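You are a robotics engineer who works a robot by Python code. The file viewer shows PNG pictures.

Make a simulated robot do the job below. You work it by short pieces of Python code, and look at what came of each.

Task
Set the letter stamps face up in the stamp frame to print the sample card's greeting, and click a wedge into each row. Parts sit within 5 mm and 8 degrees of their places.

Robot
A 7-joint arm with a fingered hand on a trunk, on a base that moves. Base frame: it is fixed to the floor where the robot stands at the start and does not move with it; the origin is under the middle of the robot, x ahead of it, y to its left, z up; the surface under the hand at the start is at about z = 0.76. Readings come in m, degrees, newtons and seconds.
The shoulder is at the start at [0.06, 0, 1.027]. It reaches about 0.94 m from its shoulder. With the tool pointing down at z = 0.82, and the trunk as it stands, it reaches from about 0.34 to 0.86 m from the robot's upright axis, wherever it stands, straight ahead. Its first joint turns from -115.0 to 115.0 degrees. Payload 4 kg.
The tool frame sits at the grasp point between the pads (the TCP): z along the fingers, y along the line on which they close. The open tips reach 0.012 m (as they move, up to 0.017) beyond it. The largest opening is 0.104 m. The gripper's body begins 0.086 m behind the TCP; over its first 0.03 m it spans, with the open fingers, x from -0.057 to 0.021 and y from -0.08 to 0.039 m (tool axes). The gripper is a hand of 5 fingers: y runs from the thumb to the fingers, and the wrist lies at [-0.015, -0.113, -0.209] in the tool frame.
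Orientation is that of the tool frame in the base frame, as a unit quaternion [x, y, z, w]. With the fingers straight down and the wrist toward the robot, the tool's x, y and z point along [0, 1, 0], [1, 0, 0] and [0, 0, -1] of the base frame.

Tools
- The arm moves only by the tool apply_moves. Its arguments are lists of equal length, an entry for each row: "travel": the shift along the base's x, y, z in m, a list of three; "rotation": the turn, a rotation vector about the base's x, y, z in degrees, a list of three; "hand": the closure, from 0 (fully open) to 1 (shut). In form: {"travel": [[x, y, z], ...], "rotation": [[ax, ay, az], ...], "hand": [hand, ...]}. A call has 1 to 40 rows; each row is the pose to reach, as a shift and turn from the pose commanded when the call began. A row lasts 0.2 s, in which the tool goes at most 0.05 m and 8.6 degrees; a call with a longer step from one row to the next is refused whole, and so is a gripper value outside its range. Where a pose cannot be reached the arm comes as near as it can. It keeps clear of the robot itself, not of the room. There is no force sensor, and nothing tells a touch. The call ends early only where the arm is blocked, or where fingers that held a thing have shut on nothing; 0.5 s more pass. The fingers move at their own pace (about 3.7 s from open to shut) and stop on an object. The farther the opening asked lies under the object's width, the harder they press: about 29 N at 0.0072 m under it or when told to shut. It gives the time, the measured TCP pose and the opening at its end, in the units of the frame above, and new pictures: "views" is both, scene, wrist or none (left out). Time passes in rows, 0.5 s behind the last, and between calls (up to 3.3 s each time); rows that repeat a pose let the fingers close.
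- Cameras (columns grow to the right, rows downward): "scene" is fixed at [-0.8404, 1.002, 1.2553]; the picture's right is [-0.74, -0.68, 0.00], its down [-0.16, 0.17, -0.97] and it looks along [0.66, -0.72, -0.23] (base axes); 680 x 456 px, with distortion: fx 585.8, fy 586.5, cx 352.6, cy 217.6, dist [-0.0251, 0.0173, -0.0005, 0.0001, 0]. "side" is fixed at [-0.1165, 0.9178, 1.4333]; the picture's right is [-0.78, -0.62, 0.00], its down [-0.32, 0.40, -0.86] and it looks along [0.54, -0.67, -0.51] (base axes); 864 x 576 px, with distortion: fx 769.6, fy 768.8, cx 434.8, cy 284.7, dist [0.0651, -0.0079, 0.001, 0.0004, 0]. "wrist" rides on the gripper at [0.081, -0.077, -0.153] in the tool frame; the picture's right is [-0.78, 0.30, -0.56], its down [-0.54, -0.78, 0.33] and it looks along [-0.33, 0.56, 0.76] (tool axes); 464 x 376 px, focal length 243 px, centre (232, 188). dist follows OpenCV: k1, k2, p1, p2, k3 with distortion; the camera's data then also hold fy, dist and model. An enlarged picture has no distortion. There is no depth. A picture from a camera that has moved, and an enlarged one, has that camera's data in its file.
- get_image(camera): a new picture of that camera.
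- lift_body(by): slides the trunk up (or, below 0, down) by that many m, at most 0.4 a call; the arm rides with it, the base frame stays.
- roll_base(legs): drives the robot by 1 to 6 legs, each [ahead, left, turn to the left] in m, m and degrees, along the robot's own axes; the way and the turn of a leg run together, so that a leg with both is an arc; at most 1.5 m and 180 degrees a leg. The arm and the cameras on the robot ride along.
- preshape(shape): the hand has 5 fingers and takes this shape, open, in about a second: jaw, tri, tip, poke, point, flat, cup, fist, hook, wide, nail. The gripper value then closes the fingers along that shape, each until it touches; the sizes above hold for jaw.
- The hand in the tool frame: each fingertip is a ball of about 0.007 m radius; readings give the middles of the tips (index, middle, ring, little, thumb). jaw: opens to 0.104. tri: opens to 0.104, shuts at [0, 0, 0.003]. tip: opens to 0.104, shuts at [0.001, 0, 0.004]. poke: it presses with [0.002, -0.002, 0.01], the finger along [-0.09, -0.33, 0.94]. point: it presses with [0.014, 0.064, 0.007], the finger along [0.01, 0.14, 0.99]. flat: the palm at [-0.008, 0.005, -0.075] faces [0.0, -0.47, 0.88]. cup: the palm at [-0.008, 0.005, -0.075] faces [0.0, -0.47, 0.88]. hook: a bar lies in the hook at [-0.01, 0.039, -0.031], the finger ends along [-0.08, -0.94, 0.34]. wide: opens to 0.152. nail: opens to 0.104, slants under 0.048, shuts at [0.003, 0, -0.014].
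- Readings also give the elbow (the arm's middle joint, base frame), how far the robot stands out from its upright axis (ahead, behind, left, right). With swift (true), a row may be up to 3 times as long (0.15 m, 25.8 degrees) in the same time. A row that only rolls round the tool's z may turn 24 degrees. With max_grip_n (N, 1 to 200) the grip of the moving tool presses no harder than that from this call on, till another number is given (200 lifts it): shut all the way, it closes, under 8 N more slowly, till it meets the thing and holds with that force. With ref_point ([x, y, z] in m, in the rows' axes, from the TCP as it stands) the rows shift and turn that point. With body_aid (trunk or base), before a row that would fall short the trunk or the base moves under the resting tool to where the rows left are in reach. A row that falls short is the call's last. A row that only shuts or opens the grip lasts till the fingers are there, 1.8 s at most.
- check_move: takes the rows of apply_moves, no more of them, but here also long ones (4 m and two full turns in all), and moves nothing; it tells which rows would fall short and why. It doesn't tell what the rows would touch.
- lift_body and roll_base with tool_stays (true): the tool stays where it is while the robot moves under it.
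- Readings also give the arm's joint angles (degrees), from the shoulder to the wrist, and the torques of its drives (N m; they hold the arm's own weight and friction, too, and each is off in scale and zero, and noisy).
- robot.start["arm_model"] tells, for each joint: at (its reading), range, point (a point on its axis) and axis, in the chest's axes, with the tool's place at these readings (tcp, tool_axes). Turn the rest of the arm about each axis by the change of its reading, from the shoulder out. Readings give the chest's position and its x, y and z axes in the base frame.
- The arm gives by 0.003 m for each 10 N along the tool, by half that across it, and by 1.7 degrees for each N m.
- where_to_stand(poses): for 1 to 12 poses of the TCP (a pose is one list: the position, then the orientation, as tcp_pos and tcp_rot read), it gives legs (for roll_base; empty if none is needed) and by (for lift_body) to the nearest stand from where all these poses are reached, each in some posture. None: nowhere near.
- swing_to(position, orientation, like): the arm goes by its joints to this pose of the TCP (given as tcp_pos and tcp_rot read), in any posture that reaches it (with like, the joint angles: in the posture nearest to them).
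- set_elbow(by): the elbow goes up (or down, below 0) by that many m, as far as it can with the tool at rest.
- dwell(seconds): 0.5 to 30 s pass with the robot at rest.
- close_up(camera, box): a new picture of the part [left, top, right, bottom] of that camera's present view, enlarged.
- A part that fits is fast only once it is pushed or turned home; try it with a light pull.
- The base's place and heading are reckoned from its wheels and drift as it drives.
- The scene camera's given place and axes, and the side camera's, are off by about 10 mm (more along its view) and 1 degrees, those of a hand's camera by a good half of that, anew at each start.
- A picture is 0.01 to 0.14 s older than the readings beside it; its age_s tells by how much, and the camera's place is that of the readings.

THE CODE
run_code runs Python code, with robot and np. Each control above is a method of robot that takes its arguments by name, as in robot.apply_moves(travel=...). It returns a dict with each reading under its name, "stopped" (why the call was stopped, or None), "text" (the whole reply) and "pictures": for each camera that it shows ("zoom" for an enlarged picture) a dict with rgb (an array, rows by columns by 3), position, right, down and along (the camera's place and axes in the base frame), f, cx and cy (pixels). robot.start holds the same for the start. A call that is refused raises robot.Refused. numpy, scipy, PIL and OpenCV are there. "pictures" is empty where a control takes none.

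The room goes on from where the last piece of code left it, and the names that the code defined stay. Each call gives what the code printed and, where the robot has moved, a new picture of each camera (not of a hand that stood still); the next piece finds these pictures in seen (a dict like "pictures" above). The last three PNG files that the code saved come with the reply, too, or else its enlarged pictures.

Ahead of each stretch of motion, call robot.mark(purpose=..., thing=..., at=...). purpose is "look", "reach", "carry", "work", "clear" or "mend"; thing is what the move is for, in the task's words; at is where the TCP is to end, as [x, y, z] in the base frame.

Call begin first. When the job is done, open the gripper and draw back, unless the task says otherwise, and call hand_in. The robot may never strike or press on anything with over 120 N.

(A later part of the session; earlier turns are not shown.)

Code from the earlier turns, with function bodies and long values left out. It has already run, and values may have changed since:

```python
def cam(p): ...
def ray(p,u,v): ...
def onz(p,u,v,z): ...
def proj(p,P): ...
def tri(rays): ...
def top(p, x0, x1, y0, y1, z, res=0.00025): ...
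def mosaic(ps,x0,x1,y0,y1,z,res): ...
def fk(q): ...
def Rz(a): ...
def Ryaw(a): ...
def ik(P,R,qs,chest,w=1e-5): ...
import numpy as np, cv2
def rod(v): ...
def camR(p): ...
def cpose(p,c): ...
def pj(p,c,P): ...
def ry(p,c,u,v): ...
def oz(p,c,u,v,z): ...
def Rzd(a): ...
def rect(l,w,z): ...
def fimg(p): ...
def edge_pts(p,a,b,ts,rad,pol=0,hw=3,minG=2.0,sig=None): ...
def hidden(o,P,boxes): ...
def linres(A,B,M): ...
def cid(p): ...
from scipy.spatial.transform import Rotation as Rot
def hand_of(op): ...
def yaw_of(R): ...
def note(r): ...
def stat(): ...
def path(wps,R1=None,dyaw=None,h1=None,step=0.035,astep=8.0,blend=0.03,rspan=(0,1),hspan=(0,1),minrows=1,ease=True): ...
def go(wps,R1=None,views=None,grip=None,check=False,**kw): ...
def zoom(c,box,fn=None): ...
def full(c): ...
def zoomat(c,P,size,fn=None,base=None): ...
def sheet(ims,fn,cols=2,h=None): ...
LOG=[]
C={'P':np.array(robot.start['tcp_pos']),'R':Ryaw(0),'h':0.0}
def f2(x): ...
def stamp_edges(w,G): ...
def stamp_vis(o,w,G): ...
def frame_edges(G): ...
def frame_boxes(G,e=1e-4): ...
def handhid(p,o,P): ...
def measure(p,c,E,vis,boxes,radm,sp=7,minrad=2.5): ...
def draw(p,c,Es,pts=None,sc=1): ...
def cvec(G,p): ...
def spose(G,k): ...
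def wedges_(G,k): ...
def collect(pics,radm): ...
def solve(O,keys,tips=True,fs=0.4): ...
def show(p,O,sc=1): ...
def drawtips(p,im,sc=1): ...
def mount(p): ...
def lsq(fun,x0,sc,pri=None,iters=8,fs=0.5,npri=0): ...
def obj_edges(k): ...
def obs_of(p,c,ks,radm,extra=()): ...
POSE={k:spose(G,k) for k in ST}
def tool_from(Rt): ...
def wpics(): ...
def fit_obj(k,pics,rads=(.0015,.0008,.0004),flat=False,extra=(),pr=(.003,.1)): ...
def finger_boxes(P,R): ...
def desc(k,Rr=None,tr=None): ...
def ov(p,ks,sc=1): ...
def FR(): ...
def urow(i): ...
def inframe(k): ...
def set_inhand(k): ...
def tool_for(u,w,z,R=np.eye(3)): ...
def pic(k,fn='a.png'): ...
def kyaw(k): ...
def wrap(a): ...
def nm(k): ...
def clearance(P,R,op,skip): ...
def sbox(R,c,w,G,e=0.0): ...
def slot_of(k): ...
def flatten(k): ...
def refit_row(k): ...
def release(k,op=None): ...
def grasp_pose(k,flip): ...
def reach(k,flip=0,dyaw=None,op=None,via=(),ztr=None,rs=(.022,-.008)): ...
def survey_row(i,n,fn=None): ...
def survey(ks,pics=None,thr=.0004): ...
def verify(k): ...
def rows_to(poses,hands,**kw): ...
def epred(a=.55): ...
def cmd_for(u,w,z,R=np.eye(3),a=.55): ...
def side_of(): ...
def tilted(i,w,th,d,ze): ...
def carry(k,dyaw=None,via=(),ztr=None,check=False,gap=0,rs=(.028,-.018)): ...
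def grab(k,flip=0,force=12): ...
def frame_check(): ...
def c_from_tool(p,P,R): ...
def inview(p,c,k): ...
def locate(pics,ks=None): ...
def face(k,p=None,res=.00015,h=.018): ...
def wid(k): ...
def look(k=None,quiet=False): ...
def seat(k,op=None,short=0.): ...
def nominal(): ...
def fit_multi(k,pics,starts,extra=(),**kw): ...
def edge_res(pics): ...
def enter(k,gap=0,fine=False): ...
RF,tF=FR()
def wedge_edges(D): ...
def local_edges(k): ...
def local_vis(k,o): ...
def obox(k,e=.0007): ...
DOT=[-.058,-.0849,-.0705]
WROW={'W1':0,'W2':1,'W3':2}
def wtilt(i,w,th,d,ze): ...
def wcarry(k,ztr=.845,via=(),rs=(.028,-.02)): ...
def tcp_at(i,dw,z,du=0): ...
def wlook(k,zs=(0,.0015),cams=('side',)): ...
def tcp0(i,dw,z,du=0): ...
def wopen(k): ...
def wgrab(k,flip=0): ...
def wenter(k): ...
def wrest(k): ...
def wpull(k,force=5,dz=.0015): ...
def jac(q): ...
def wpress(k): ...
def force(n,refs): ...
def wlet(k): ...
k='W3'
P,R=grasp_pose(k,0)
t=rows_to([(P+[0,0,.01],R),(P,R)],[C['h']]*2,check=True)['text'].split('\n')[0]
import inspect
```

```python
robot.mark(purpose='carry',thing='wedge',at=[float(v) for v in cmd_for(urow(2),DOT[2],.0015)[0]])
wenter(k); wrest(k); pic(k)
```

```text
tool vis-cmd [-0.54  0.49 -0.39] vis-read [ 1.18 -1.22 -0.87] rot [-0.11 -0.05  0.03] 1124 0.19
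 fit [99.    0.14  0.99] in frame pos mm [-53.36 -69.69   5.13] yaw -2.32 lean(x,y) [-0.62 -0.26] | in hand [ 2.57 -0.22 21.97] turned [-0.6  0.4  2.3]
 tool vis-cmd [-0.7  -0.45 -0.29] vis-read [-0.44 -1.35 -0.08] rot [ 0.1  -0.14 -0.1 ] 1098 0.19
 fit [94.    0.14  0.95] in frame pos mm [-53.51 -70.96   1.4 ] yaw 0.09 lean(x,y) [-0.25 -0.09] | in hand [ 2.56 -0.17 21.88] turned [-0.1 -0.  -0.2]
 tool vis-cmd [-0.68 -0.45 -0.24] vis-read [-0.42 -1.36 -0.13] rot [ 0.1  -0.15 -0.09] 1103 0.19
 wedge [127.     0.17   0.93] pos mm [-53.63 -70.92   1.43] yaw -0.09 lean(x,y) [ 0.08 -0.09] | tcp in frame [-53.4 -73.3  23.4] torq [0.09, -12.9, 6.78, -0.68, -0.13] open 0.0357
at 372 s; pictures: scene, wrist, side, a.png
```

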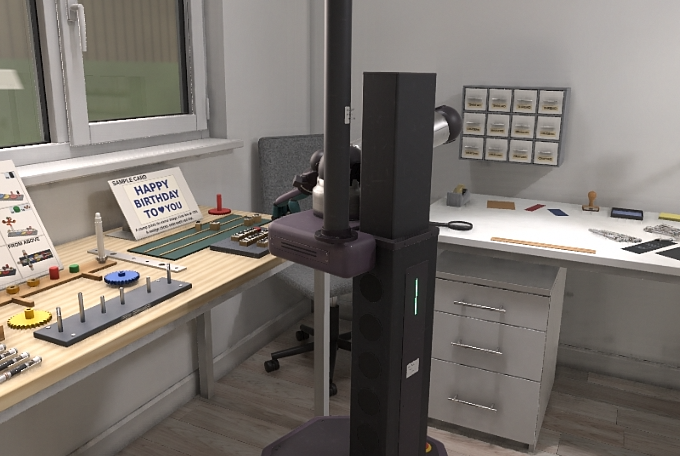

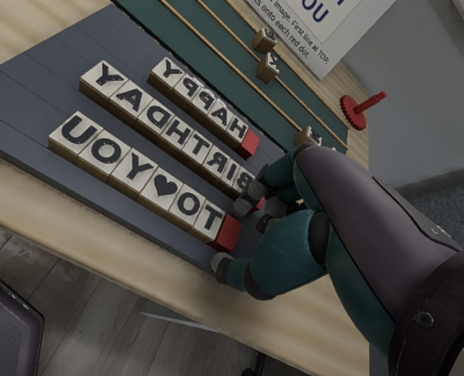

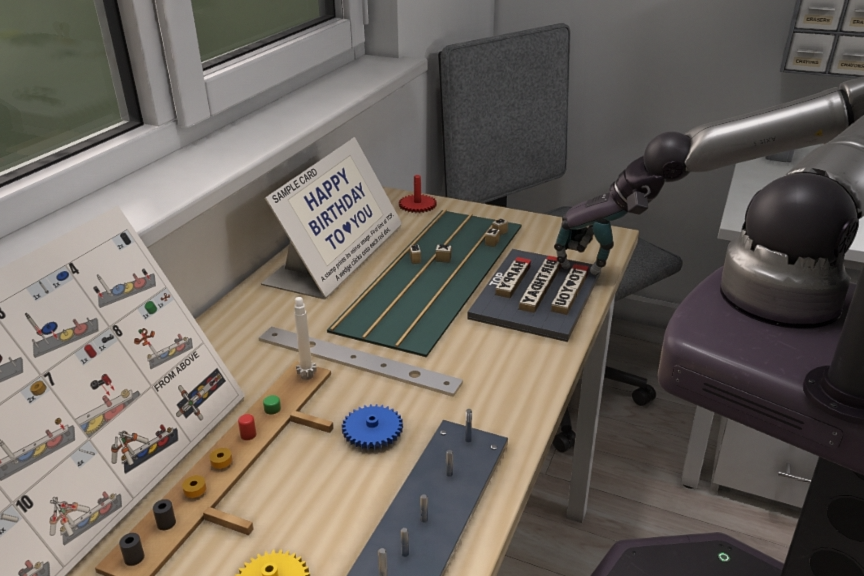

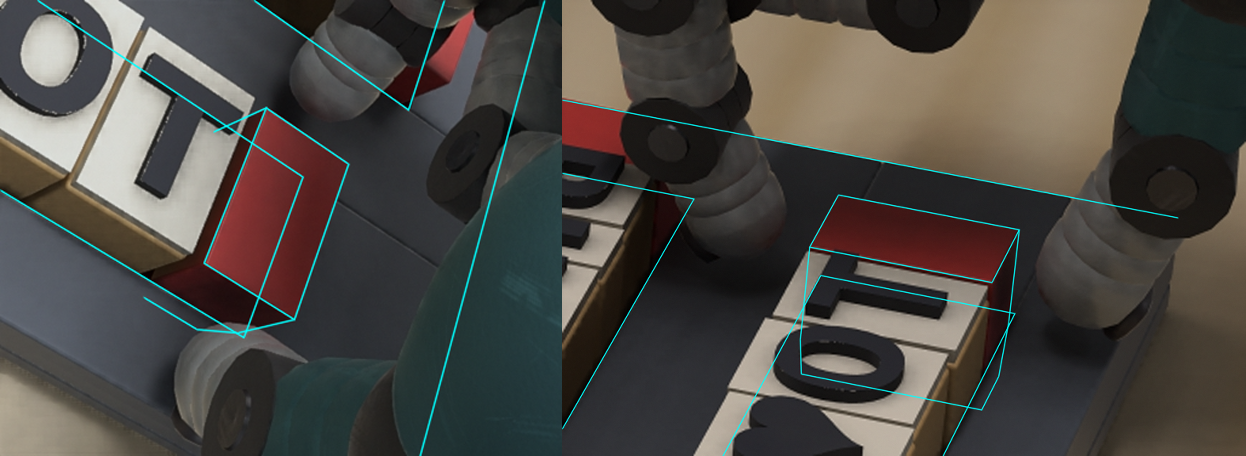

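```python
n0=len(LOG)-1; wpress(k); print('press force',force(len(LOG)-1,[n0]).round(1))
wopen(k); n1=len(LOG)-1; pic(k)
```

```text
tool vis-cmd [-1.78  0.4   9.85] vis-read [ 0.95  0.63 -0.62] rot [0.17 0.1  0.12] 1126 0.17
 wedge [30.    0.08  0.97] pos mm [-53.35 -70.65   0.9 ] yaw 0.56 lean(x,y) [-0.17  0.22] | tcp in frame [-53.8 -70.8  32.2] torq [-1.07, -10.79, -0.43, -0.72, -0.1] open 0.0
press force [  5.6   1.  -24.9]
 tool vis-cmd [-1.75  0.13  0.15] vis-read [ 0.5  -0.86 -0.14] rot [0.22 0.04 0.1 ] 1120 0.17
 wedge [118.     0.14   0.94] pos mm [-53.35 -70.49   0.33] yaw 0.25 lean(x,y) [ 0.13 -0.52] | tcp in frame [-54.5 -70.7  39.1] torq [0.01, -12.3, 6.66, -1.32, -0.14] open 0.0347
at 378 s; pictures: scene, wrist, side, a.png
```

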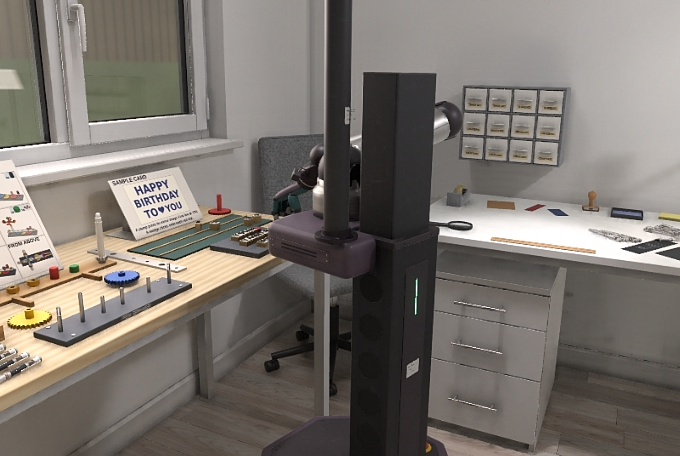

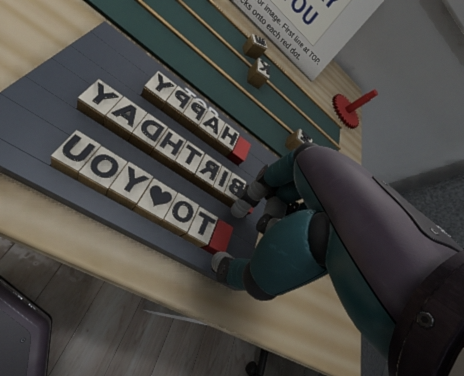

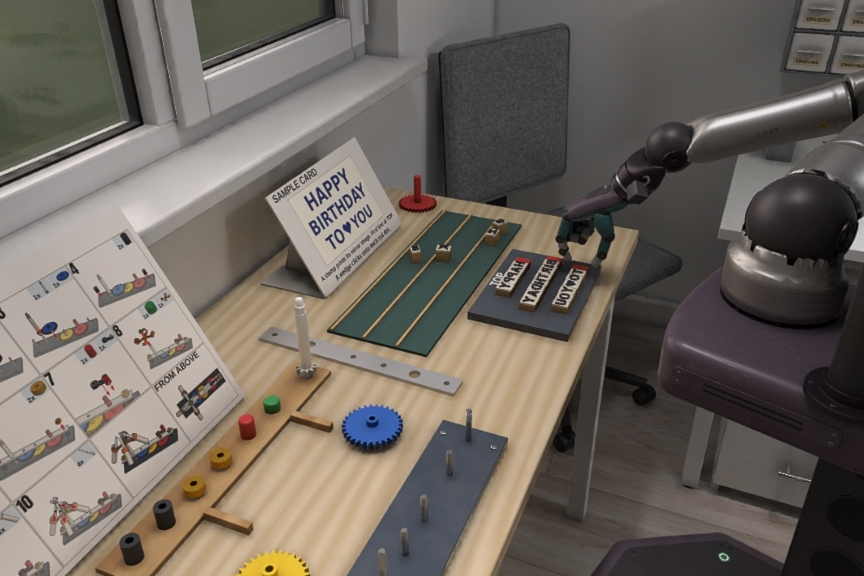

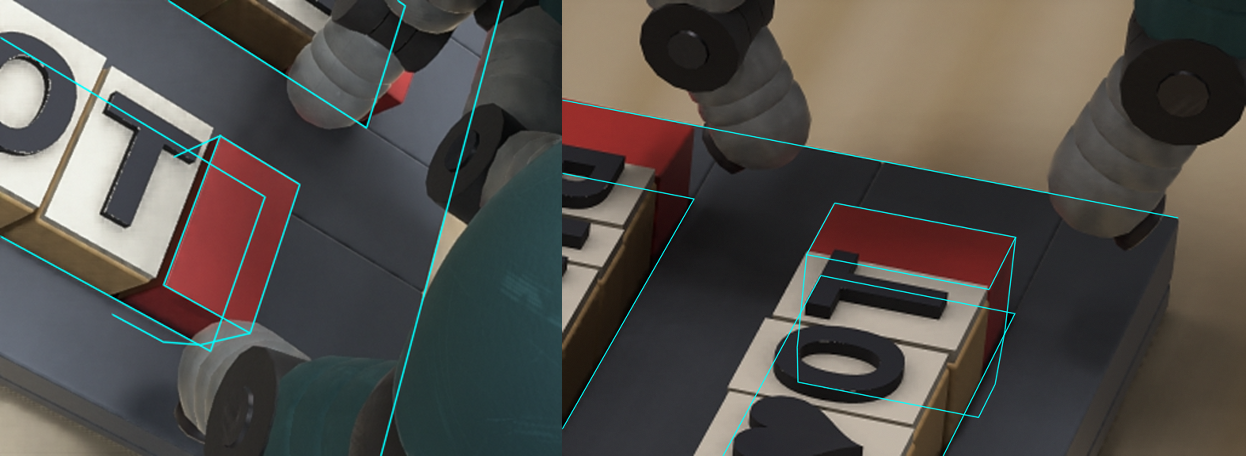

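```python
wpull(k,force=2,dz=.0013); print('pull force',force(len(LOG)-1,[n0,n1]).round(1)); pic(k)
```

```text
tool vis-cmd [-1.38  0.06 -1.16] vis-read [ 1.02  0.05 -0.13] rot [0.2  0.09 0.09] 1122 0.19
 wedge [74.    0.12  1.  ] pos mm [-53.3  -70.62   0.26] yaw 0.29 lean(x,y) [ 0.12 -0.34] | tcp in frame [-53.5 -71.   21.2] torq [-0.04, -12.53, 6.94, -0.88, -0.17] open 0.0266
[[-0.0004, 0.0181, 0.0038], [-0.0094, -0.004, -0.0501], [-0.0249, -0.0078, -0.0581], [-0.0367, -0.0074, -0.064], [0.0005, -0.0198, 0.0024]]
 tool vis-cmd [-1.2  -0.19 -1.37] vis-read [-0.2   0.5  -0.53] rot [0.22 0.12 0.11] 1115 0.19
 wedge [73.    0.07  1.  ] pos mm [-53.26 -70.61   0.27] yaw 0.48 lean(x,y) [ 0.04 -0.4 ] | tcp in frame [-53.4 -71.3  22.3] torq [0.61, -13.6, 7.64, -1.23, -0.14] open 0.025
 hand rose 1.10, wedge rose -0.06
pull force [-2.  -1.4  4.6]
at 380 s; pictures: scene, wrist, side, a.png
```

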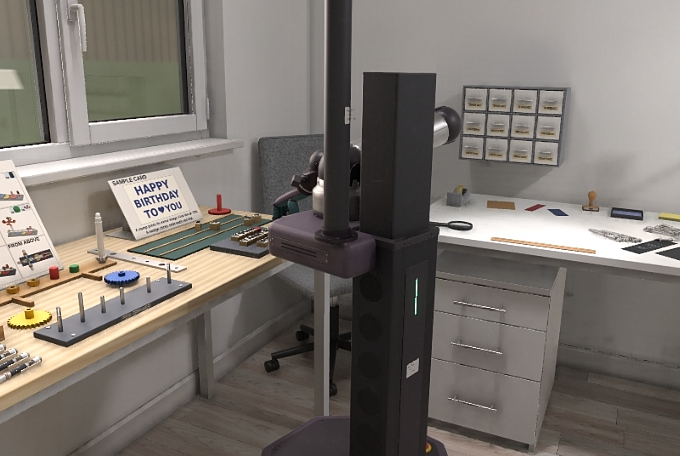

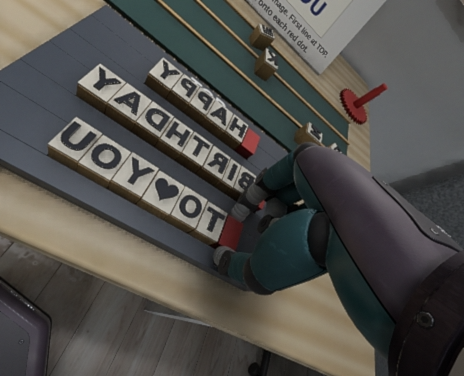

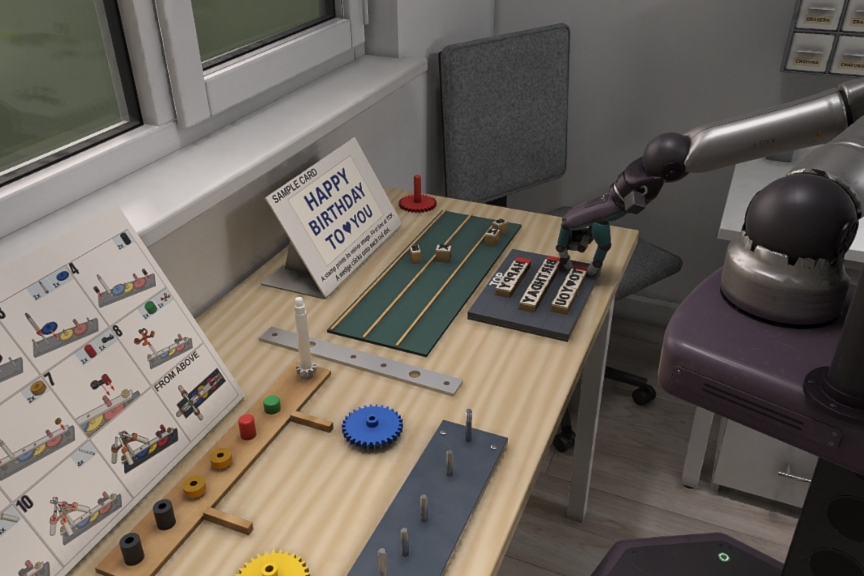

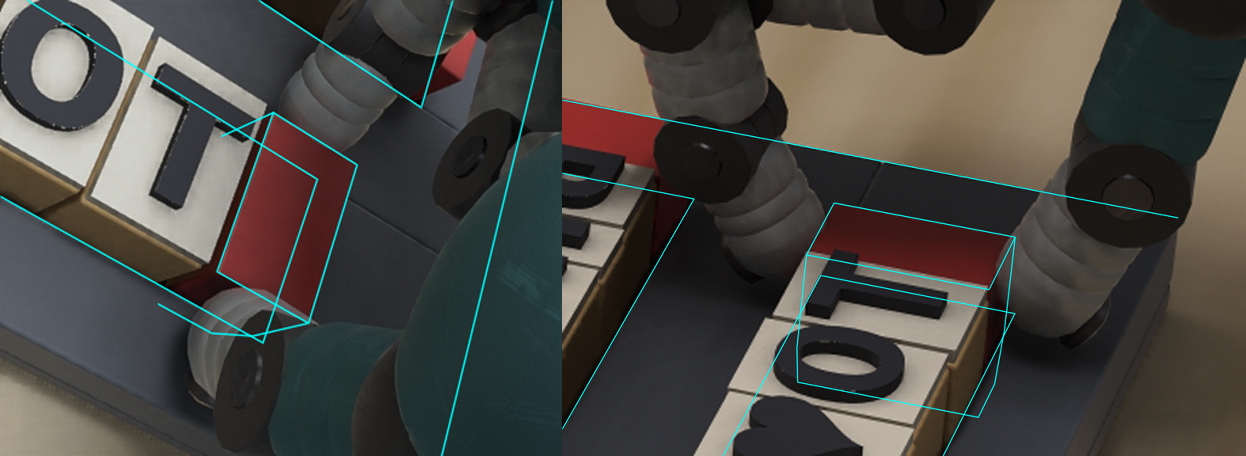

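```python
wlet(k)
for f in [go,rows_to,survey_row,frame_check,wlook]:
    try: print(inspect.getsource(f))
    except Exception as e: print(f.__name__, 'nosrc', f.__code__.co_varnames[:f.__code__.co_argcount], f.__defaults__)
print(C['P'],C['h'],C['r']['joint angles'])
tr=[[0,0,z] for z in (.01,.03,.06,.095,.125,.14)]
print(robot.check_move(travel=tr,rotation=[[0,0,0]]*6,hand=[C['h']]*3+[0]*3)['text'])
```

```text
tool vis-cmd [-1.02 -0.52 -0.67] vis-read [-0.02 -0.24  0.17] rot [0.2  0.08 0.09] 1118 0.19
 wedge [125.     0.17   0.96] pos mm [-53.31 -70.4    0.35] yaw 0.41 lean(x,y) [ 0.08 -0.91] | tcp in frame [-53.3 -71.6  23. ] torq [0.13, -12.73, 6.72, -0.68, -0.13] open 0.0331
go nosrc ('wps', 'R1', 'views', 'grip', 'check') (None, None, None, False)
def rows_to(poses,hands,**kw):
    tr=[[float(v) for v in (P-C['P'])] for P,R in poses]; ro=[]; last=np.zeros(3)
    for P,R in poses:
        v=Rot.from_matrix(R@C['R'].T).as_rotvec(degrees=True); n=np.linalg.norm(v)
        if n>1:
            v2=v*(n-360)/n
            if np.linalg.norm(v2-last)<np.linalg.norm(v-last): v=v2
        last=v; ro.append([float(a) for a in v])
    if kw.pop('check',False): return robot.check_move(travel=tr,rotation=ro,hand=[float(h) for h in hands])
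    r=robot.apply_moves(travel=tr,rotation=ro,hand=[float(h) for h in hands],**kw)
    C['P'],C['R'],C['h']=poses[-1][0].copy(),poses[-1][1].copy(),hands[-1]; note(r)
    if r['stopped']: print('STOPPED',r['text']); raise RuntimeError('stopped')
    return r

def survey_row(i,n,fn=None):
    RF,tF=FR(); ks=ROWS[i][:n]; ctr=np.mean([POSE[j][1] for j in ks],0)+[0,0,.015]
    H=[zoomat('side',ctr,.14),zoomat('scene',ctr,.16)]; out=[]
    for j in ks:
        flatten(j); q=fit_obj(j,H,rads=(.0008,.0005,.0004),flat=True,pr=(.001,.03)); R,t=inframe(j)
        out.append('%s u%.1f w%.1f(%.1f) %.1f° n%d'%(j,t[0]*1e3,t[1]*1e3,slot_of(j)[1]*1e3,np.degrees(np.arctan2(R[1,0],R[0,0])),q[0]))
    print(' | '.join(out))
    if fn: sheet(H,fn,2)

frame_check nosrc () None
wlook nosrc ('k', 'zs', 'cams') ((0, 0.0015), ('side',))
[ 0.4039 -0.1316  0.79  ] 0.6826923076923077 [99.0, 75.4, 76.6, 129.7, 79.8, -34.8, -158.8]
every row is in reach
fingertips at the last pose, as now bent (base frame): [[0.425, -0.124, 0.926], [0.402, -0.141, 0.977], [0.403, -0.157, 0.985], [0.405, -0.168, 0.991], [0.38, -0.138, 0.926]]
at 382 s; pictures: scene, wrist, side, 1561_zoom.png, 1562_zoom.png, 1563_zoom.png
```

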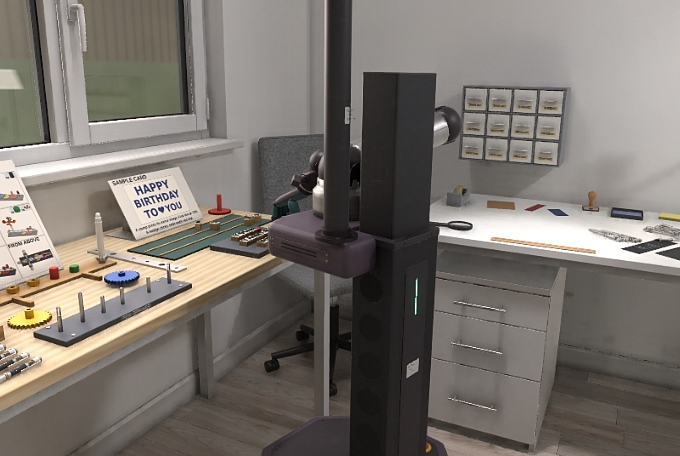

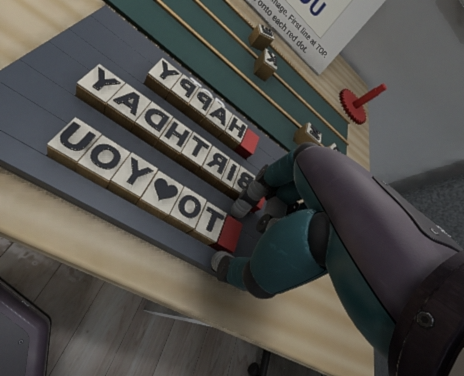

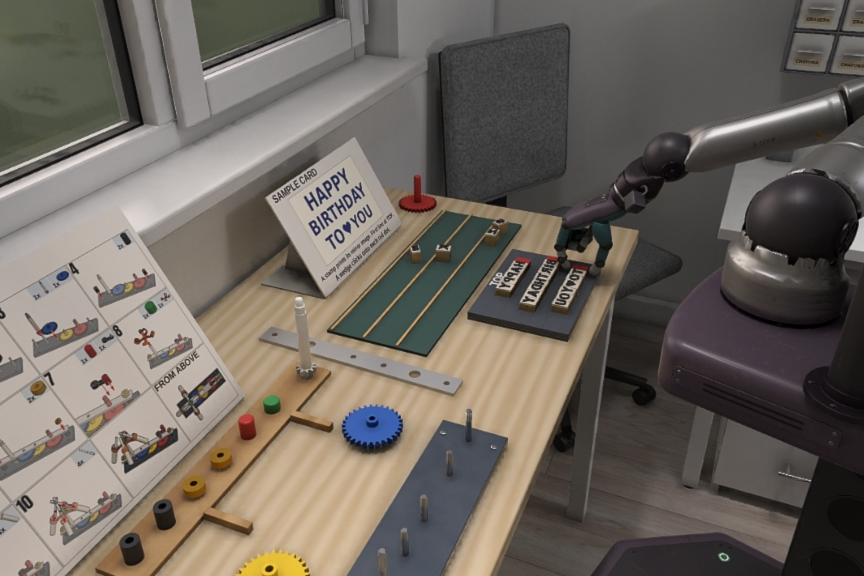

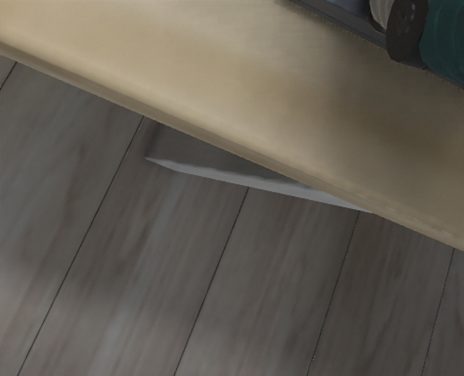

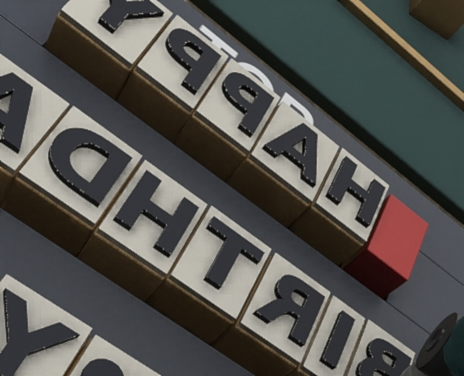

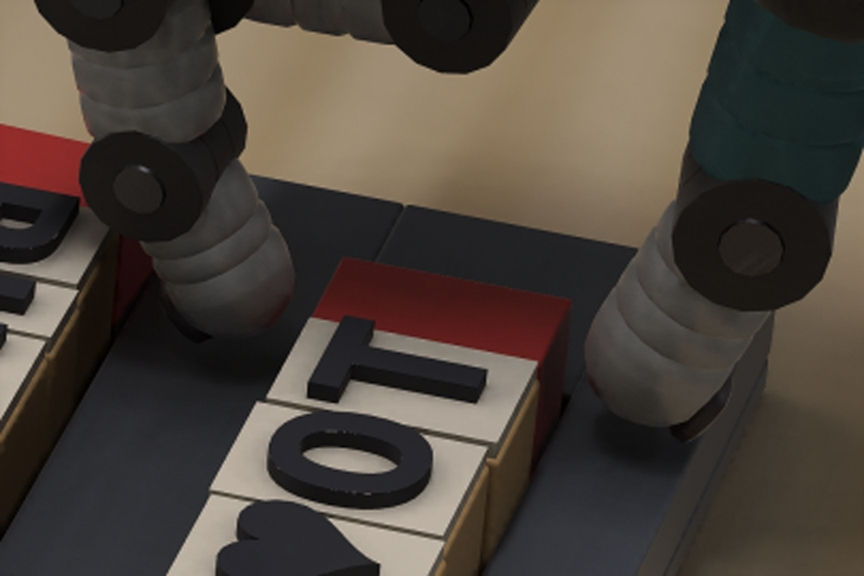

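```python
P0=C['P'].copy(); h0=C['h']
zs=(.008,.024,.048,.076,.104,.128,.144,.15)
hs=[h0,h0,h0,.55,.4,.25,.1,0.]
poses=[(P0+[0,0,z],C['R']) for z in zs]
print(rows_to(poses,hs,check=True)['text'])
robot.mark(purpose='clear',thing='wedge',at=[float(v) for v in poses[-1][0]])
r=rows_to(poses,hs,max_grip_n=12); print(r['text'])
```

```text
every row is in reach
fingertips at the last pose, as now bent (base frame): [[0.425, -0.124, 0.936], [0.402, -0.141, 0.987], [0.403, -0.157, 0.995], [0.405, -0.168, 1.001], [0.38, -0.138, 0.936]]
t: 383.8
tcp_pos: [0.402, -0.132, 0.9394]
tcp_rot: [0.603, 0.798, 0.001, -0.001]
opening: 0.094
shape: tip
fingertips: [[-0.0009, 0.0549, 0.0032], [-0.0093, -0.004, -0.047], [-0.0247, -0.0072, -0.0544], [-0.0354, -0.0089, -0.0618], [-0.0001, -0.0589, 0.0014]]
joint angles: [103.8, 72.7, 106.7, 125.7, 107.2, -56.3, -168.9]
joint torques: [-0.37, -11.76, 7.12, -3.97, -0.14, 0.74, -0.01]
elbow: [-0.0203, -0.3249, 1.1346]
joints allow a turn about the tool's z of: [360.0, 0.0]
trunk travel left (down, up): [-0.607, 0.383]
robot x, y, heading: [0.0026, -0.0013, -0.1]
stands out: [0.466, 0.276, 0.276, 0.404]
chest position: [0.0003, -0.0008, 1.028]
chest axes: [[1.0, 0.0, -0.0004], [0.0, 1.0, 0.0007], [0.0004, -0.0007, 1.0]]
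at 384 s; pictures: scene, wrist, side
```

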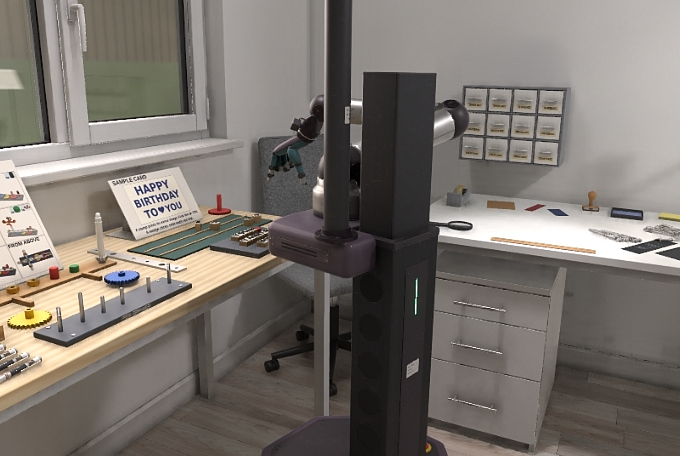

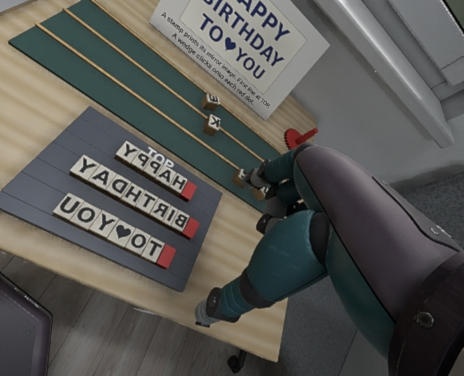

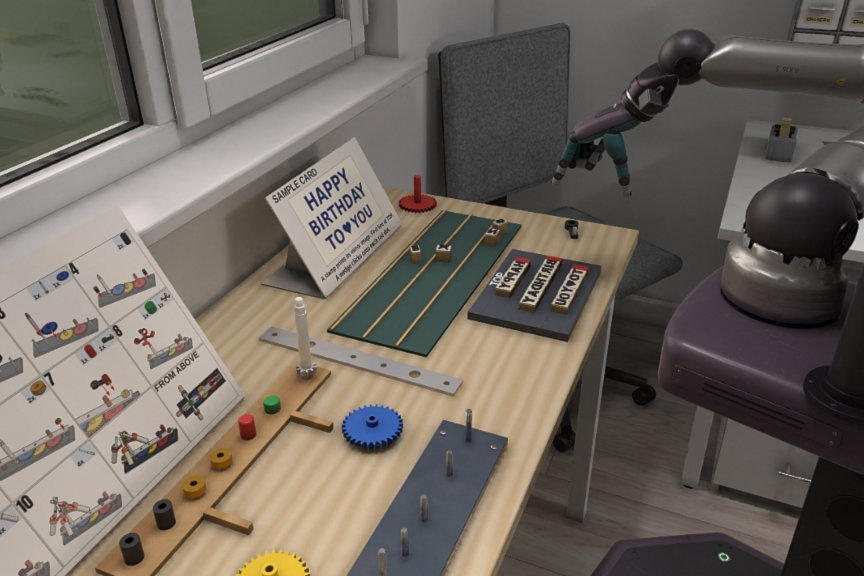

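```python
print(frame_check())
for i,n in enumerate((5,8,6)): survey_row(i,n)
for w in ('W1','W2','W3'):
    try:
        wlook(w); print(w,'dot',DOT[WROW[w]],'u',urow(WROW[w]))
    except Exception as e: print(w,'err',repr(e))
from PIL import Image
z=zoom('side',[460,235,610,345],'a.png')
a=robot.start['pictures']['side']['rgb'] if 'side' in robot.start['pictures'] else None
b=robot.get_image(camera='side')['pictures']['side']['rgb']
if a is not None: Image.fromarray(np.hstack([a,b]).astype(np.uint8)).save('b.png')
w1=robot.close_up(camera='wrist',box=[35,125,225,279])['pictures']['zoom']['rgb']
w2=robot.close_up(camera='wrist',box=[145,0,335,154])['pictures']['zoom']['rgb']
Image.fromarray(np.hstack([w1,w1[:,::-1],w2]).astype(np.uint8)).resize((1856,501)).save('c.png')
```

```text
frame shift [-0.1   0.04  0.01] 151 0.06
[ 0.4347 -0.0487 15.7198]
Y3 u44.5 w39.3(39.5) -0.4° n121 | P2 u45.2 w19.6(19.8) -0.2° n46 | P1 u45.4 w1.5(1.7) 0.1° n41 | A1 u44.8 w-18.4(-18.3) -0.3° n69 | H1 u45.3 w-39.1(-38.9) -0.3° n62
Y2 u-4.5 w66.5(66.3) -0.0° n132 | A2 u-4.2 w45.0(44.8) -0.0° n72 | D u-3.9 w24.2(23.8) -0.0° n53 | H2 u-4.3 w3.8(4.2) 0.3° n78 | T1 u-3.7 w-15.1(-15.3) -0.1° n72 | R u-3.8 w-35.1(-34.9) 0.0° n59 | I u-4.1 w-50.9(-50.7) -0.2° n27 | B u-3.6 w-66.2(-65.8) -0.0° n66
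U u-53.0 w53.7(53.3) -0.2° n96 | O1 u-53.5 w34.2(33.6) -0.1° n49 | Y1 u-52.7 w13.0(12.4) -0.3° n61 | He u-53.5 w-8.9(-9.3) -0.3° n73 | O2 u-53.1 w-30.4(-30.8) -0.1° n41 | T2 u-53.7 w-51.0(-51.1) -0.1° n67
 tool vis-cmd [-1.33 -0.03 -0.26] vis-read [0.57 0.36 0.37] rot [0.13 0.03 0.03] 975 0.14
 wedge [76.    0.1   0.98] pos mm [ 45.01 -58.06   0.29] yaw -0.22 lean(x,y) [-0.24 -0.1 ] | tcp in frame [-53.5 -71.1 173.4] torq [-0.37, -11.76, 7.12, -3.97, -0.14] open 0.094
W1 dot -0.058 u 0.045079376444296326
 tool vis-cmd [-1.32 -0.04 -0.25] vis-read [0.58 0.34 0.38] rot [0.12 0.03 0.04] 940 0.14
 wedge [104.     0.21   0.95] pos mm [ -4.15 -84.94   0.27] yaw -2.49 lean(x,y) [-0.12 -0.48] | tcp in frame [-53.5 -71.1 173.4] torq [-0.37, -11.76, 7.12, -3.97, -0.14] open 0.094
W2 dot -0.0849 u -0.004069100707733357
 tool vis-cmd [-1.32 -0.03 -0.25] vis-read [0.58 0.36 0.38] rot [0.12 0.03 0.03] 987 0.14
 wedge [67.    0.11  0.97] pos mm [-53.5  -69.72   0.77] yaw 0.33 lean(x,y) [ 0.08 -0.11] | tcp in frame [-53.5 -71.1 173.4] torq [-0.37, -11.76, 7.12, -3.97, -0.14] open 0.094
W3 dot -0.0705 u -0.05321757785976304
at 406 s; pictures: a.png, b.png, c.png
```

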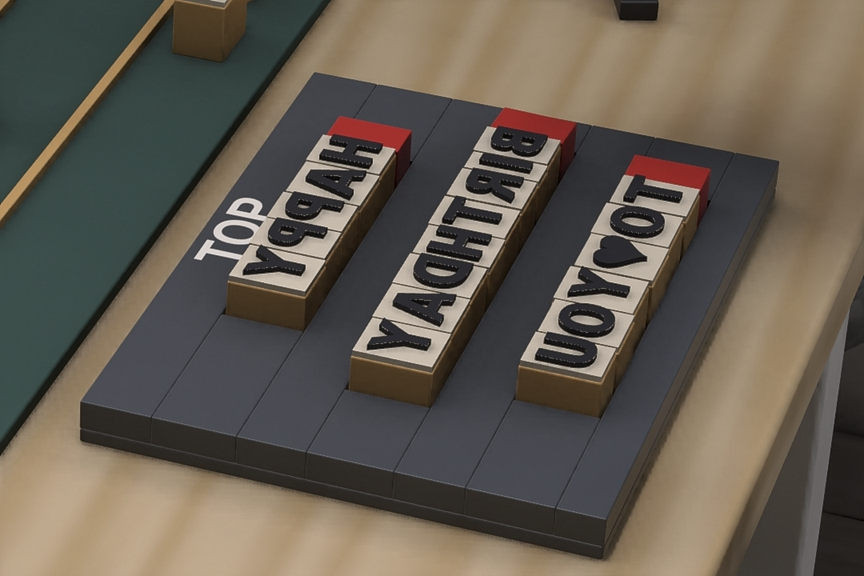

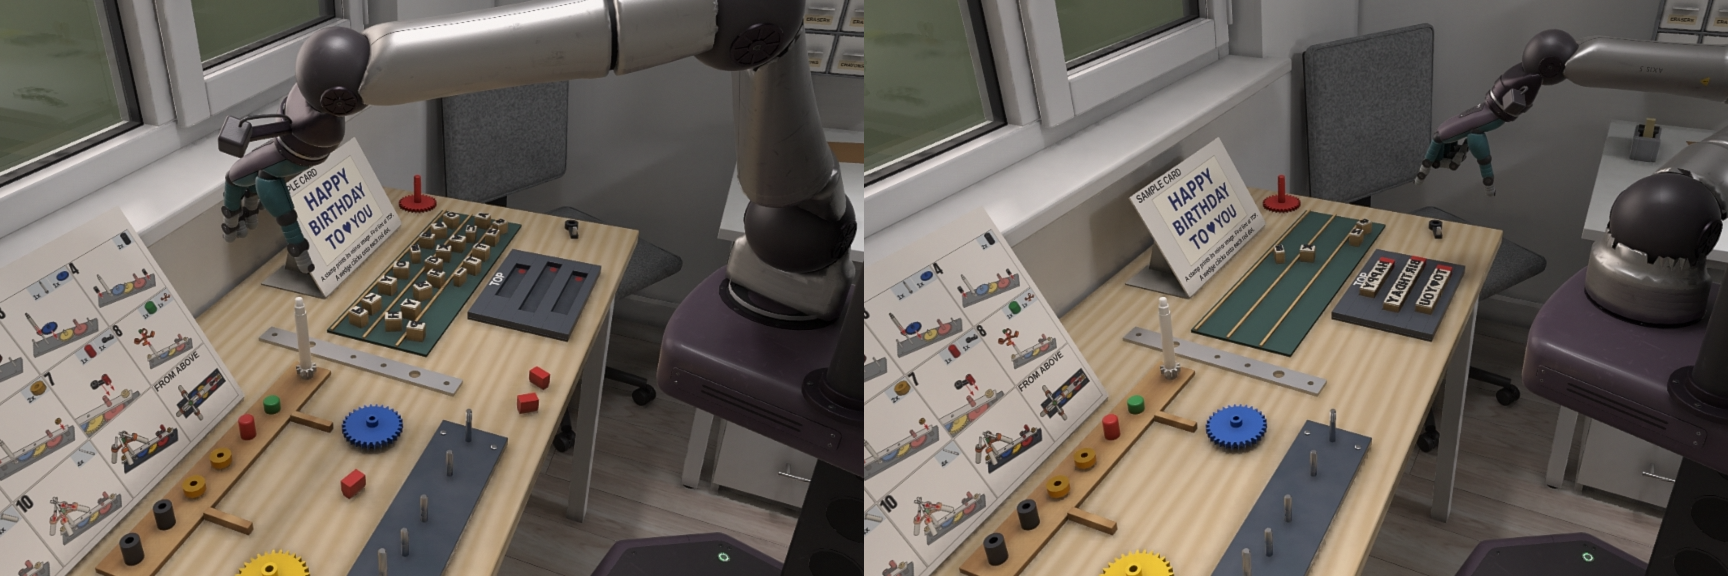

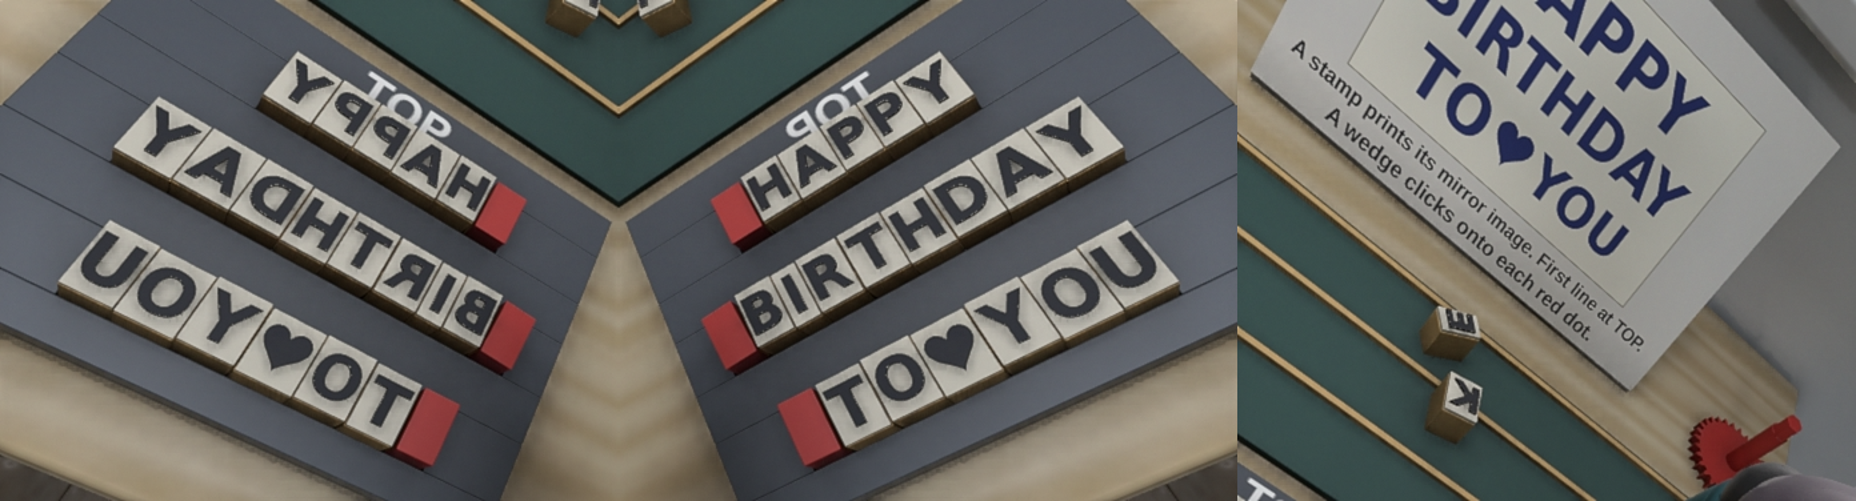

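```python
k='W3'
Rw=RF@Rot.from_euler('z',0.3,degrees=True).as_matrix()
print(type(POSE[k]),POSE[k], inframe(k))
R0,t0=inframe(k)
POSE[k]=type(POSE[k])((POSE[k][0],POSE[k][1]+RF@(np.array([-.05335,-.0705,.00033])-t0)))
print(inframe(k)[1])
pic(k)
for rep in range(3):
    wlook(k,cams=('side','scene') if rep else ('side',))
```

```text
<class 'tuple'> (array([[ 0.9611, -0.2762,  0.0018],
       [ 0.2762,  0.9611, -0.0014],
       [-0.0013,  0.0019,  1.    ]]), array([ 0.4022, -0.1304,  0.7672])) (array([[ 1.    , -0.0057,  0.0013],
       [ 0.0057,  1.    , -0.0019],
       [-0.0013,  0.0019,  1.    ]]), array([-0.0535, -0.0697,  0.0008]))
[-0.0534 -0.0705  0.0003]
 tool vis-cmd [-1.32 -0.04 -0.25] vis-read [0.58 0.34 0.39] rot [0.12 0.03 0.03] 987 0.14
 wedge [67.    0.1   0.96] pos mm [-53.49 -69.73   0.77] yaw 0.37 lean(x,y) [ 0.05 -0.1 ] | tcp in frame [-53.5 -71.1 173.4] torq [-0.37, -11.76, 7.12, -3.97, -0.14] open 0.094
 tool vis-cmd [-1.32 -0.06 -0.27] vis-read [0.58 0.33 0.37] rot [0.13 0.03 0.03] 987 0.14
 wedge [72.    0.1   0.87] pos mm [-53.31 -70.83   0.16] yaw 0.40 lean(x,y) [0.06 0.02] | tcp in frame [-53.5 -71.1 173.4] torq [-0.37, -11.76, 7.12, -3.97, -0.14] open 0.094
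 tool vis-cmd [-1.33 -0.05 -0.25] vis-read [0.57 0.33 0.39] rot [0.13 0.03 0.03] 987 0.14
 wedge [67.    0.11  0.97] pos mm [-53.5  -69.72   0.77] yaw 0.36 lean(x,y) [ 0.06 -0.13] | tcp in frame [-53.5 -71.1 173.4] torq [-0.37, -11.76, 7.12, -3.97, -0.14] open 0.094
at 421 s; pictures: a.png
```

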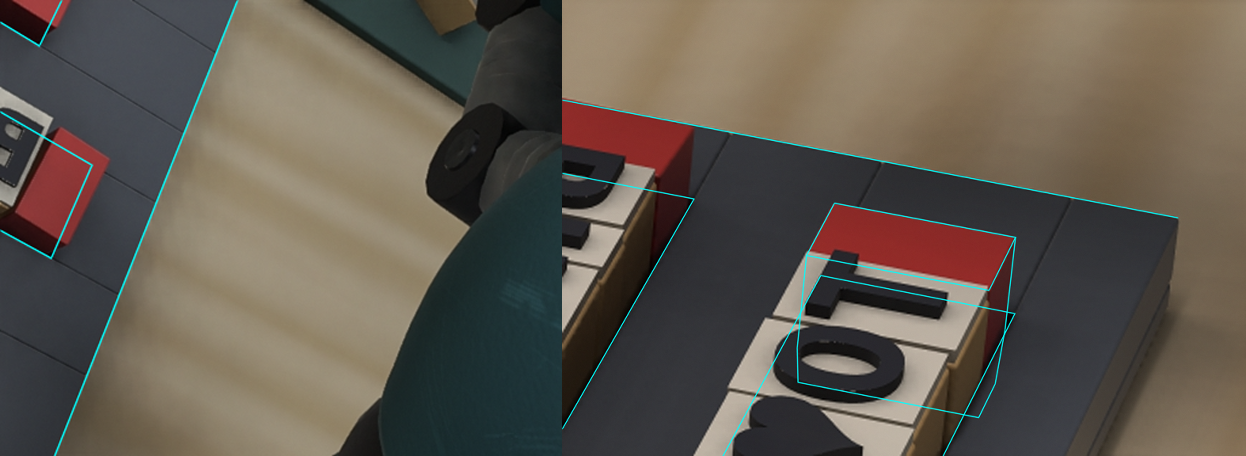

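Request:
hand_in()

```text
Handed in.
```

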